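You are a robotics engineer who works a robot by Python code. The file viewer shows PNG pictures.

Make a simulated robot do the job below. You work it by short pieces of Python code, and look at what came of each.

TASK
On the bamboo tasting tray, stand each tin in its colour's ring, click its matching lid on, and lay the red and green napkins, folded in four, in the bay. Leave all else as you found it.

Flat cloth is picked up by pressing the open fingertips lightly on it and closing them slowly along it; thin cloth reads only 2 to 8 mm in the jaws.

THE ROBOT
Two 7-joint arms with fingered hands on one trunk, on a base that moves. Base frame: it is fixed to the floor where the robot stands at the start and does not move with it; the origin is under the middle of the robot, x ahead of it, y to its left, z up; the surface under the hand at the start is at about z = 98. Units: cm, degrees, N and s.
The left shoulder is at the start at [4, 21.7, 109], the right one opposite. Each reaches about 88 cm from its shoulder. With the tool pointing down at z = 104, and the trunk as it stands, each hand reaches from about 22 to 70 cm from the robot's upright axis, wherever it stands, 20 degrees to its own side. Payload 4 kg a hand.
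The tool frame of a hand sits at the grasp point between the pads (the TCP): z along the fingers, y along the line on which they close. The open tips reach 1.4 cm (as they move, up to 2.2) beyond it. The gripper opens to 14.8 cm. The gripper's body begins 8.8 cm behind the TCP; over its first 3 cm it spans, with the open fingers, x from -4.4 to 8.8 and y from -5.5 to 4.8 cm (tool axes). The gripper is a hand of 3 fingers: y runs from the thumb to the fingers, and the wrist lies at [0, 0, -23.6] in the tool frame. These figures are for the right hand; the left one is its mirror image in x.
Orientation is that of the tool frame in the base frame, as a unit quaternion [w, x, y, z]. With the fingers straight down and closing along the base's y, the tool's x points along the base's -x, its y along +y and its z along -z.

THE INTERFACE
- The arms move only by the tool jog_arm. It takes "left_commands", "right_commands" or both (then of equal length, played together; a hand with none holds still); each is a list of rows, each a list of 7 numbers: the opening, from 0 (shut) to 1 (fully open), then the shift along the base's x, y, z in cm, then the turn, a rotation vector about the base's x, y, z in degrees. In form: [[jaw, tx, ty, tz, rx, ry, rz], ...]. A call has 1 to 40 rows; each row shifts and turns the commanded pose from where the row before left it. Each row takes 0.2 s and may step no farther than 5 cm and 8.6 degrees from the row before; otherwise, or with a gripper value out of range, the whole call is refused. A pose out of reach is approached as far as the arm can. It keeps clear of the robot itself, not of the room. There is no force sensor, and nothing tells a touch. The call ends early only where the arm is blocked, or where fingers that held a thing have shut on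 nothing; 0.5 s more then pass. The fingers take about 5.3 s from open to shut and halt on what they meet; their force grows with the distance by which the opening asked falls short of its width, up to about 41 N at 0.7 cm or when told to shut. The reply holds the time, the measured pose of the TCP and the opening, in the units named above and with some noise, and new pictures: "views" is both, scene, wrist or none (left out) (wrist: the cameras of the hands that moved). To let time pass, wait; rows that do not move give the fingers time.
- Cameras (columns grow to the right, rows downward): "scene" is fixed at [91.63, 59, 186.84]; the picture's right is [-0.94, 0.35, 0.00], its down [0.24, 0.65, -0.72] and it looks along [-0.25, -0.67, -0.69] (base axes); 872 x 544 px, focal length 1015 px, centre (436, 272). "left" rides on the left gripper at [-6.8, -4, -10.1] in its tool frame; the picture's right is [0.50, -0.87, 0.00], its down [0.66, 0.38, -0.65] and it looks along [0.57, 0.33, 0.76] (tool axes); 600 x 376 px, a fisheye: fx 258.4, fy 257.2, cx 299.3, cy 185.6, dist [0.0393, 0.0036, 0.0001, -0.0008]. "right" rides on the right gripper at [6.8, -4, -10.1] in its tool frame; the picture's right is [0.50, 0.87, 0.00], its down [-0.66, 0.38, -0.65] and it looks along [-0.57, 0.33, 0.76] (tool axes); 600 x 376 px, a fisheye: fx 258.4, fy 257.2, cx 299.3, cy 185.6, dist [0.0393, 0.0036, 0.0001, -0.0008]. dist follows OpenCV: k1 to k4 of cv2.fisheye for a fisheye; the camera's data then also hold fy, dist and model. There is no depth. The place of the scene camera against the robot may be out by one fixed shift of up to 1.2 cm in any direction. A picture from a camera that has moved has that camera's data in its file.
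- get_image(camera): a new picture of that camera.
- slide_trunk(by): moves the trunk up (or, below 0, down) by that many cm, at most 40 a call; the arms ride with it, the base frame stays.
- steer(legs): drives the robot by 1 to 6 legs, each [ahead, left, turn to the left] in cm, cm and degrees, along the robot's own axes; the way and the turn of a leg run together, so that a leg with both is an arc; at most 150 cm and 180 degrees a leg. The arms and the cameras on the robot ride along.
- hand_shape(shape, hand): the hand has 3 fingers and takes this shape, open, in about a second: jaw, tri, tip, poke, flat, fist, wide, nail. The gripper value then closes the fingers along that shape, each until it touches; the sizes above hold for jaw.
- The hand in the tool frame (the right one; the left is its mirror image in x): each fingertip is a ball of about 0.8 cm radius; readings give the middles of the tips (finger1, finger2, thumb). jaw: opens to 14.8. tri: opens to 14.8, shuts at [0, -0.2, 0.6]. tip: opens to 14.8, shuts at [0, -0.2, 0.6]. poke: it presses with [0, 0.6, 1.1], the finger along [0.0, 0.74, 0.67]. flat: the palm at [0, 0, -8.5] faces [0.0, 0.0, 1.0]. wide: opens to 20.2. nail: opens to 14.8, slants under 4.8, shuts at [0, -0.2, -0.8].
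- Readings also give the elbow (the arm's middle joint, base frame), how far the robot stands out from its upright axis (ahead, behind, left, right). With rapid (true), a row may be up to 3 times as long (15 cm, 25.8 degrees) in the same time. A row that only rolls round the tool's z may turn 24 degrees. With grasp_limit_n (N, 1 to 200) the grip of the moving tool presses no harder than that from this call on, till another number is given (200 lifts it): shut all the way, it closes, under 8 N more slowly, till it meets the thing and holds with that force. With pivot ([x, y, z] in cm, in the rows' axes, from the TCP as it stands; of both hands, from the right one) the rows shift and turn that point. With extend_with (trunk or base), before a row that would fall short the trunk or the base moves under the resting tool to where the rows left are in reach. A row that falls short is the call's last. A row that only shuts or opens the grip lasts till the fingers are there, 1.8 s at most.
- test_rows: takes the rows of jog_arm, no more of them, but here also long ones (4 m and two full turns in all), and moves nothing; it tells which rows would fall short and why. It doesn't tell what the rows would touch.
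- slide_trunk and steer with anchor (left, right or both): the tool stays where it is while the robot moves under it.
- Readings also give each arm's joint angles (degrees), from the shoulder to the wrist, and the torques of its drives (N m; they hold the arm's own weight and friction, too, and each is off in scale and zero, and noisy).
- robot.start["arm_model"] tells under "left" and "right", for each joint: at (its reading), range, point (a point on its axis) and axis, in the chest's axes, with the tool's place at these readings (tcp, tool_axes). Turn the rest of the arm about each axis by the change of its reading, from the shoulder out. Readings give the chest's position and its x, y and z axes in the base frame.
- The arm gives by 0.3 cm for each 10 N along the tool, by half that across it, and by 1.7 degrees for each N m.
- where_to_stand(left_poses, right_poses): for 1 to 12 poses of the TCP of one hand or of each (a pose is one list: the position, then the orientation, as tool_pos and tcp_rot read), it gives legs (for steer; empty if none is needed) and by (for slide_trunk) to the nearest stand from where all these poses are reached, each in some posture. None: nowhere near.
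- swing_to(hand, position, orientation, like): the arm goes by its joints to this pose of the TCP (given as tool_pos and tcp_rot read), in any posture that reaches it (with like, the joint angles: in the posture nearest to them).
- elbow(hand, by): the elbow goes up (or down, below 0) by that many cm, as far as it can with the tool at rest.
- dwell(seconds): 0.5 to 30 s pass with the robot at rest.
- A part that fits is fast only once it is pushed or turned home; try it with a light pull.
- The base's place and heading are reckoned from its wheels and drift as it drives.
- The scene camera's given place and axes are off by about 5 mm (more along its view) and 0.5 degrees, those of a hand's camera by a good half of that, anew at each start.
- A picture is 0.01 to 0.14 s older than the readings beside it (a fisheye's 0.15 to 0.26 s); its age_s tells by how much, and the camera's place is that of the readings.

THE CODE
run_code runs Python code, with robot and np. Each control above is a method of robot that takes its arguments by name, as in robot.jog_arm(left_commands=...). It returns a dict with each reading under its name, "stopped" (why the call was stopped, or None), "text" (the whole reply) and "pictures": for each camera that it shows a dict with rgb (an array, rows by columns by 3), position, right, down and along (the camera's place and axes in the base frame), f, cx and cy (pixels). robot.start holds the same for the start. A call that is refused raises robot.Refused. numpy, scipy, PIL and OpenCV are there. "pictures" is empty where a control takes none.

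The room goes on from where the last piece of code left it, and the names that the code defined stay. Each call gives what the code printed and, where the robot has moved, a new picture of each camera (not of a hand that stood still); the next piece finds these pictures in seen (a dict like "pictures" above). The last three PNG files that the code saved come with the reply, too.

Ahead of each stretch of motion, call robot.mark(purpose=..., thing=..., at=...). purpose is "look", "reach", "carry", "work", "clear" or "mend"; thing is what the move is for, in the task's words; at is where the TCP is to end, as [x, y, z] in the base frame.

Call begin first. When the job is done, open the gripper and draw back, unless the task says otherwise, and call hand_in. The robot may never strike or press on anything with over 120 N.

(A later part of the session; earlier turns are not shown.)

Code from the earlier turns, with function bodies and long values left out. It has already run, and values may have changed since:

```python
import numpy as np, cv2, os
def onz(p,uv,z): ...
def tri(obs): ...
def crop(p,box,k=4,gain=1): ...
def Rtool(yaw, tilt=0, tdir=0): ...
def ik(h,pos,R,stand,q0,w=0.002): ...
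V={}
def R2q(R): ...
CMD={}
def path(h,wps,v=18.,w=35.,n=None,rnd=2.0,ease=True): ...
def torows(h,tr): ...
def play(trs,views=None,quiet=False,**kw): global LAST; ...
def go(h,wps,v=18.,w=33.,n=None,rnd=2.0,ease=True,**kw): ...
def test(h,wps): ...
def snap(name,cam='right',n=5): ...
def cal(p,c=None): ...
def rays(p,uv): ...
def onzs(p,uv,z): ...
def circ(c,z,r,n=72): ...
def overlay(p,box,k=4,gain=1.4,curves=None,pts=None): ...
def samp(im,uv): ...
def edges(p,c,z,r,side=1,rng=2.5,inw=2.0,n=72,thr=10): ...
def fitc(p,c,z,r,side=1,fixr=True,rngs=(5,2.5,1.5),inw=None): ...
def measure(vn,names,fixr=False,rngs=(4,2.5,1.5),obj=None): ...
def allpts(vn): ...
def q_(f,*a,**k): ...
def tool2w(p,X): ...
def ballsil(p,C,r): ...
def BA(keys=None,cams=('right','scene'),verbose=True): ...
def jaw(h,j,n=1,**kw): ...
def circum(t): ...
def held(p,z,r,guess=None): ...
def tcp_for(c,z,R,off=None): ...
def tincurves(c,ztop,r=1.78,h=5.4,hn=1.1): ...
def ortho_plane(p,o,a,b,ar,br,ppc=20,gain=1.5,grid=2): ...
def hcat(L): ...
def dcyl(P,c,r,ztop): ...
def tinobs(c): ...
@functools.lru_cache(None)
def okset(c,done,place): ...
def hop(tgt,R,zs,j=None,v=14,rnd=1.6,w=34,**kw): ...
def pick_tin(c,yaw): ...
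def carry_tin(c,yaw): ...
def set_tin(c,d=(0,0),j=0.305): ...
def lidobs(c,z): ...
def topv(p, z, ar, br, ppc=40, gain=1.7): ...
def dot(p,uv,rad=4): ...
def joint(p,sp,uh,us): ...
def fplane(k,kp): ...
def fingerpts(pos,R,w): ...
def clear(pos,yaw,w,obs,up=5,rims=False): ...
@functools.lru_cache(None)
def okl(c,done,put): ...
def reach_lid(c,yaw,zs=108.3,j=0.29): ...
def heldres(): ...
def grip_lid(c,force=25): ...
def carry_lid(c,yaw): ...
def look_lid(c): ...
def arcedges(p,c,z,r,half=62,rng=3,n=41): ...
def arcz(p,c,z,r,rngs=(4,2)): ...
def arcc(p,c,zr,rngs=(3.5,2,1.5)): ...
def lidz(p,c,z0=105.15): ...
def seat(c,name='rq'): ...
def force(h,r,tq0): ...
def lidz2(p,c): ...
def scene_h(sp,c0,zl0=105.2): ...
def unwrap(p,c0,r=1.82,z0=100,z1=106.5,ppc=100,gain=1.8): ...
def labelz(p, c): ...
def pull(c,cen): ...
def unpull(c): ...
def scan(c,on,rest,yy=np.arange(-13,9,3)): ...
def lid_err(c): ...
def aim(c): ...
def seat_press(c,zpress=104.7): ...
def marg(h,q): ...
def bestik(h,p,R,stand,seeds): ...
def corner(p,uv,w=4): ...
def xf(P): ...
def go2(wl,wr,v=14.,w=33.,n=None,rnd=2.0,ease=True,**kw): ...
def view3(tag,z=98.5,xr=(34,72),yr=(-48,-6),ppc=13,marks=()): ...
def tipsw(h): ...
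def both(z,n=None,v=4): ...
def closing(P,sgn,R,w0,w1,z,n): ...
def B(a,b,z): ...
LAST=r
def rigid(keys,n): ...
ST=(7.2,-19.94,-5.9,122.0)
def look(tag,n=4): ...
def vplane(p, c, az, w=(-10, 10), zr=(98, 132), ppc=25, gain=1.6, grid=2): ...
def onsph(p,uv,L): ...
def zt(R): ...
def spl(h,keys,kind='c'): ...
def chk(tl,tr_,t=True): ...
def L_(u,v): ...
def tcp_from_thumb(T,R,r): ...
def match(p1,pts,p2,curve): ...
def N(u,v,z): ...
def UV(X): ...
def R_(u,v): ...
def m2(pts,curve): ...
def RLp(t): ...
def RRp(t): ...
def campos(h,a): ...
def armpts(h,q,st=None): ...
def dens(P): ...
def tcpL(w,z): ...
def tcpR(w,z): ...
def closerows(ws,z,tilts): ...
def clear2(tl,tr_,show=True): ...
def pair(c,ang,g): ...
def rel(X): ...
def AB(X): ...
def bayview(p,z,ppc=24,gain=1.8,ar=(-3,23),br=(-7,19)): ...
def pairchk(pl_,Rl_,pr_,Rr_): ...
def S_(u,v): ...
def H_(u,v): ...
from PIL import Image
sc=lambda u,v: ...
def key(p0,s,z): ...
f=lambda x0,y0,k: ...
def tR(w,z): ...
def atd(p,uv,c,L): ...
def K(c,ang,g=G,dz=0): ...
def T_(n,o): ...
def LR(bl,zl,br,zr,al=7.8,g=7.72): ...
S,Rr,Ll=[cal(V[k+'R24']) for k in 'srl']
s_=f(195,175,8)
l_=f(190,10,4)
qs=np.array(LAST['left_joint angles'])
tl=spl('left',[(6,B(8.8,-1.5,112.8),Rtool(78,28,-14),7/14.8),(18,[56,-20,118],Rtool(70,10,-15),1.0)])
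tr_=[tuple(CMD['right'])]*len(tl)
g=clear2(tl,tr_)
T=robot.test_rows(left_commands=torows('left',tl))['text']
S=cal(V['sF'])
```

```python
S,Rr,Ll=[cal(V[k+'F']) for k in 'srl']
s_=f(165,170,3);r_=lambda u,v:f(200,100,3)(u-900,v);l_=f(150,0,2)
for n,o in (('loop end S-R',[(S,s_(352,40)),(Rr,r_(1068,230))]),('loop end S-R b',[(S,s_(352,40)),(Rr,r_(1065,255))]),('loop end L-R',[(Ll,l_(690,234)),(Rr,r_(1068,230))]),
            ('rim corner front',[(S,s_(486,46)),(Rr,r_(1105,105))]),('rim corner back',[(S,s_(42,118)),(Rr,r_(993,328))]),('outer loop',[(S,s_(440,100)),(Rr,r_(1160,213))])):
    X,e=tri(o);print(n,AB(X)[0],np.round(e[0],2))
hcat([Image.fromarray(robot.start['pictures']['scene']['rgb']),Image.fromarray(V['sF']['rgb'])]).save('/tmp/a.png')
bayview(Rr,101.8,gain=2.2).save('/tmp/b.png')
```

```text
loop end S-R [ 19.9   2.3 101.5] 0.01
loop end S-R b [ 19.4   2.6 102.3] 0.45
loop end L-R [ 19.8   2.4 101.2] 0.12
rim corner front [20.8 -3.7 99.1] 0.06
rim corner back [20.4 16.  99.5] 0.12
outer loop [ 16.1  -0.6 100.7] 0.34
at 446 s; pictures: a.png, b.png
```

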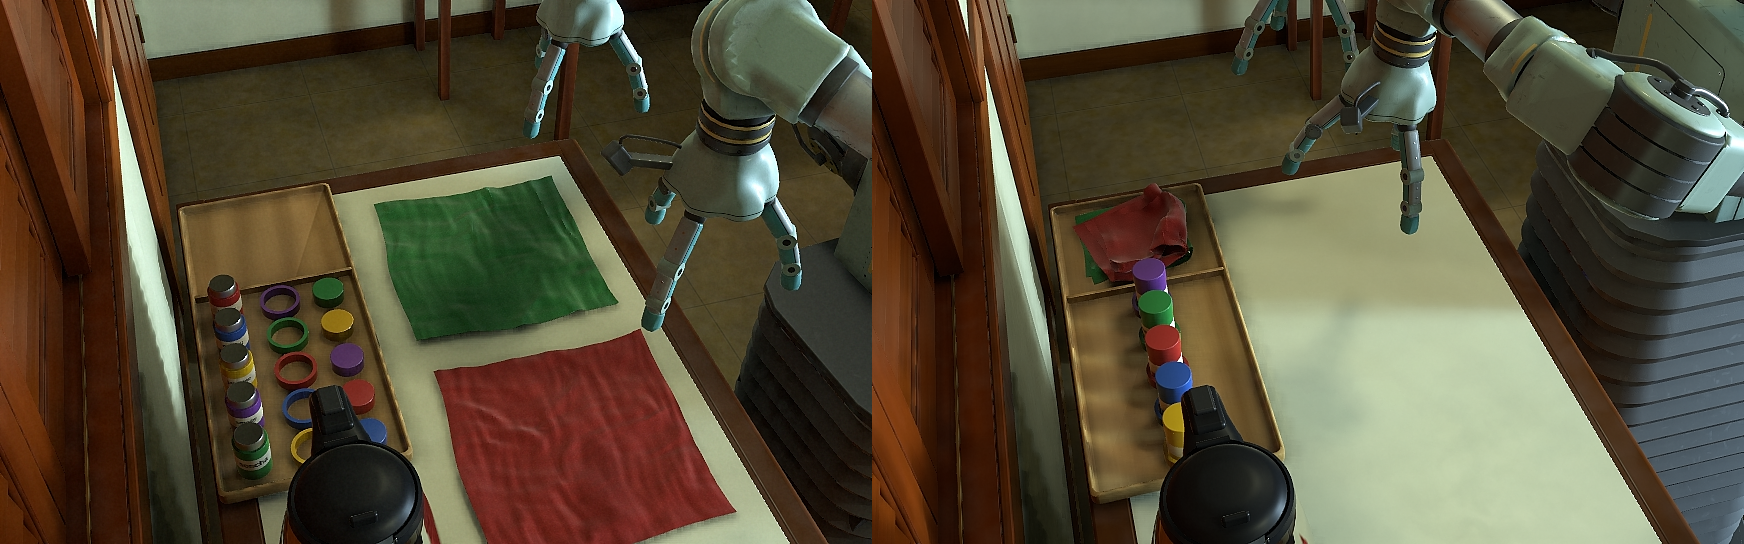

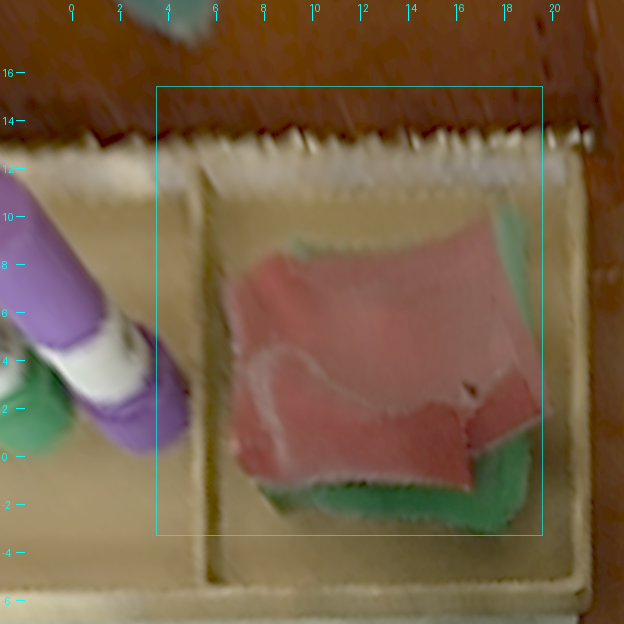

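Request:
hand_in()

```text
Handed in.
```

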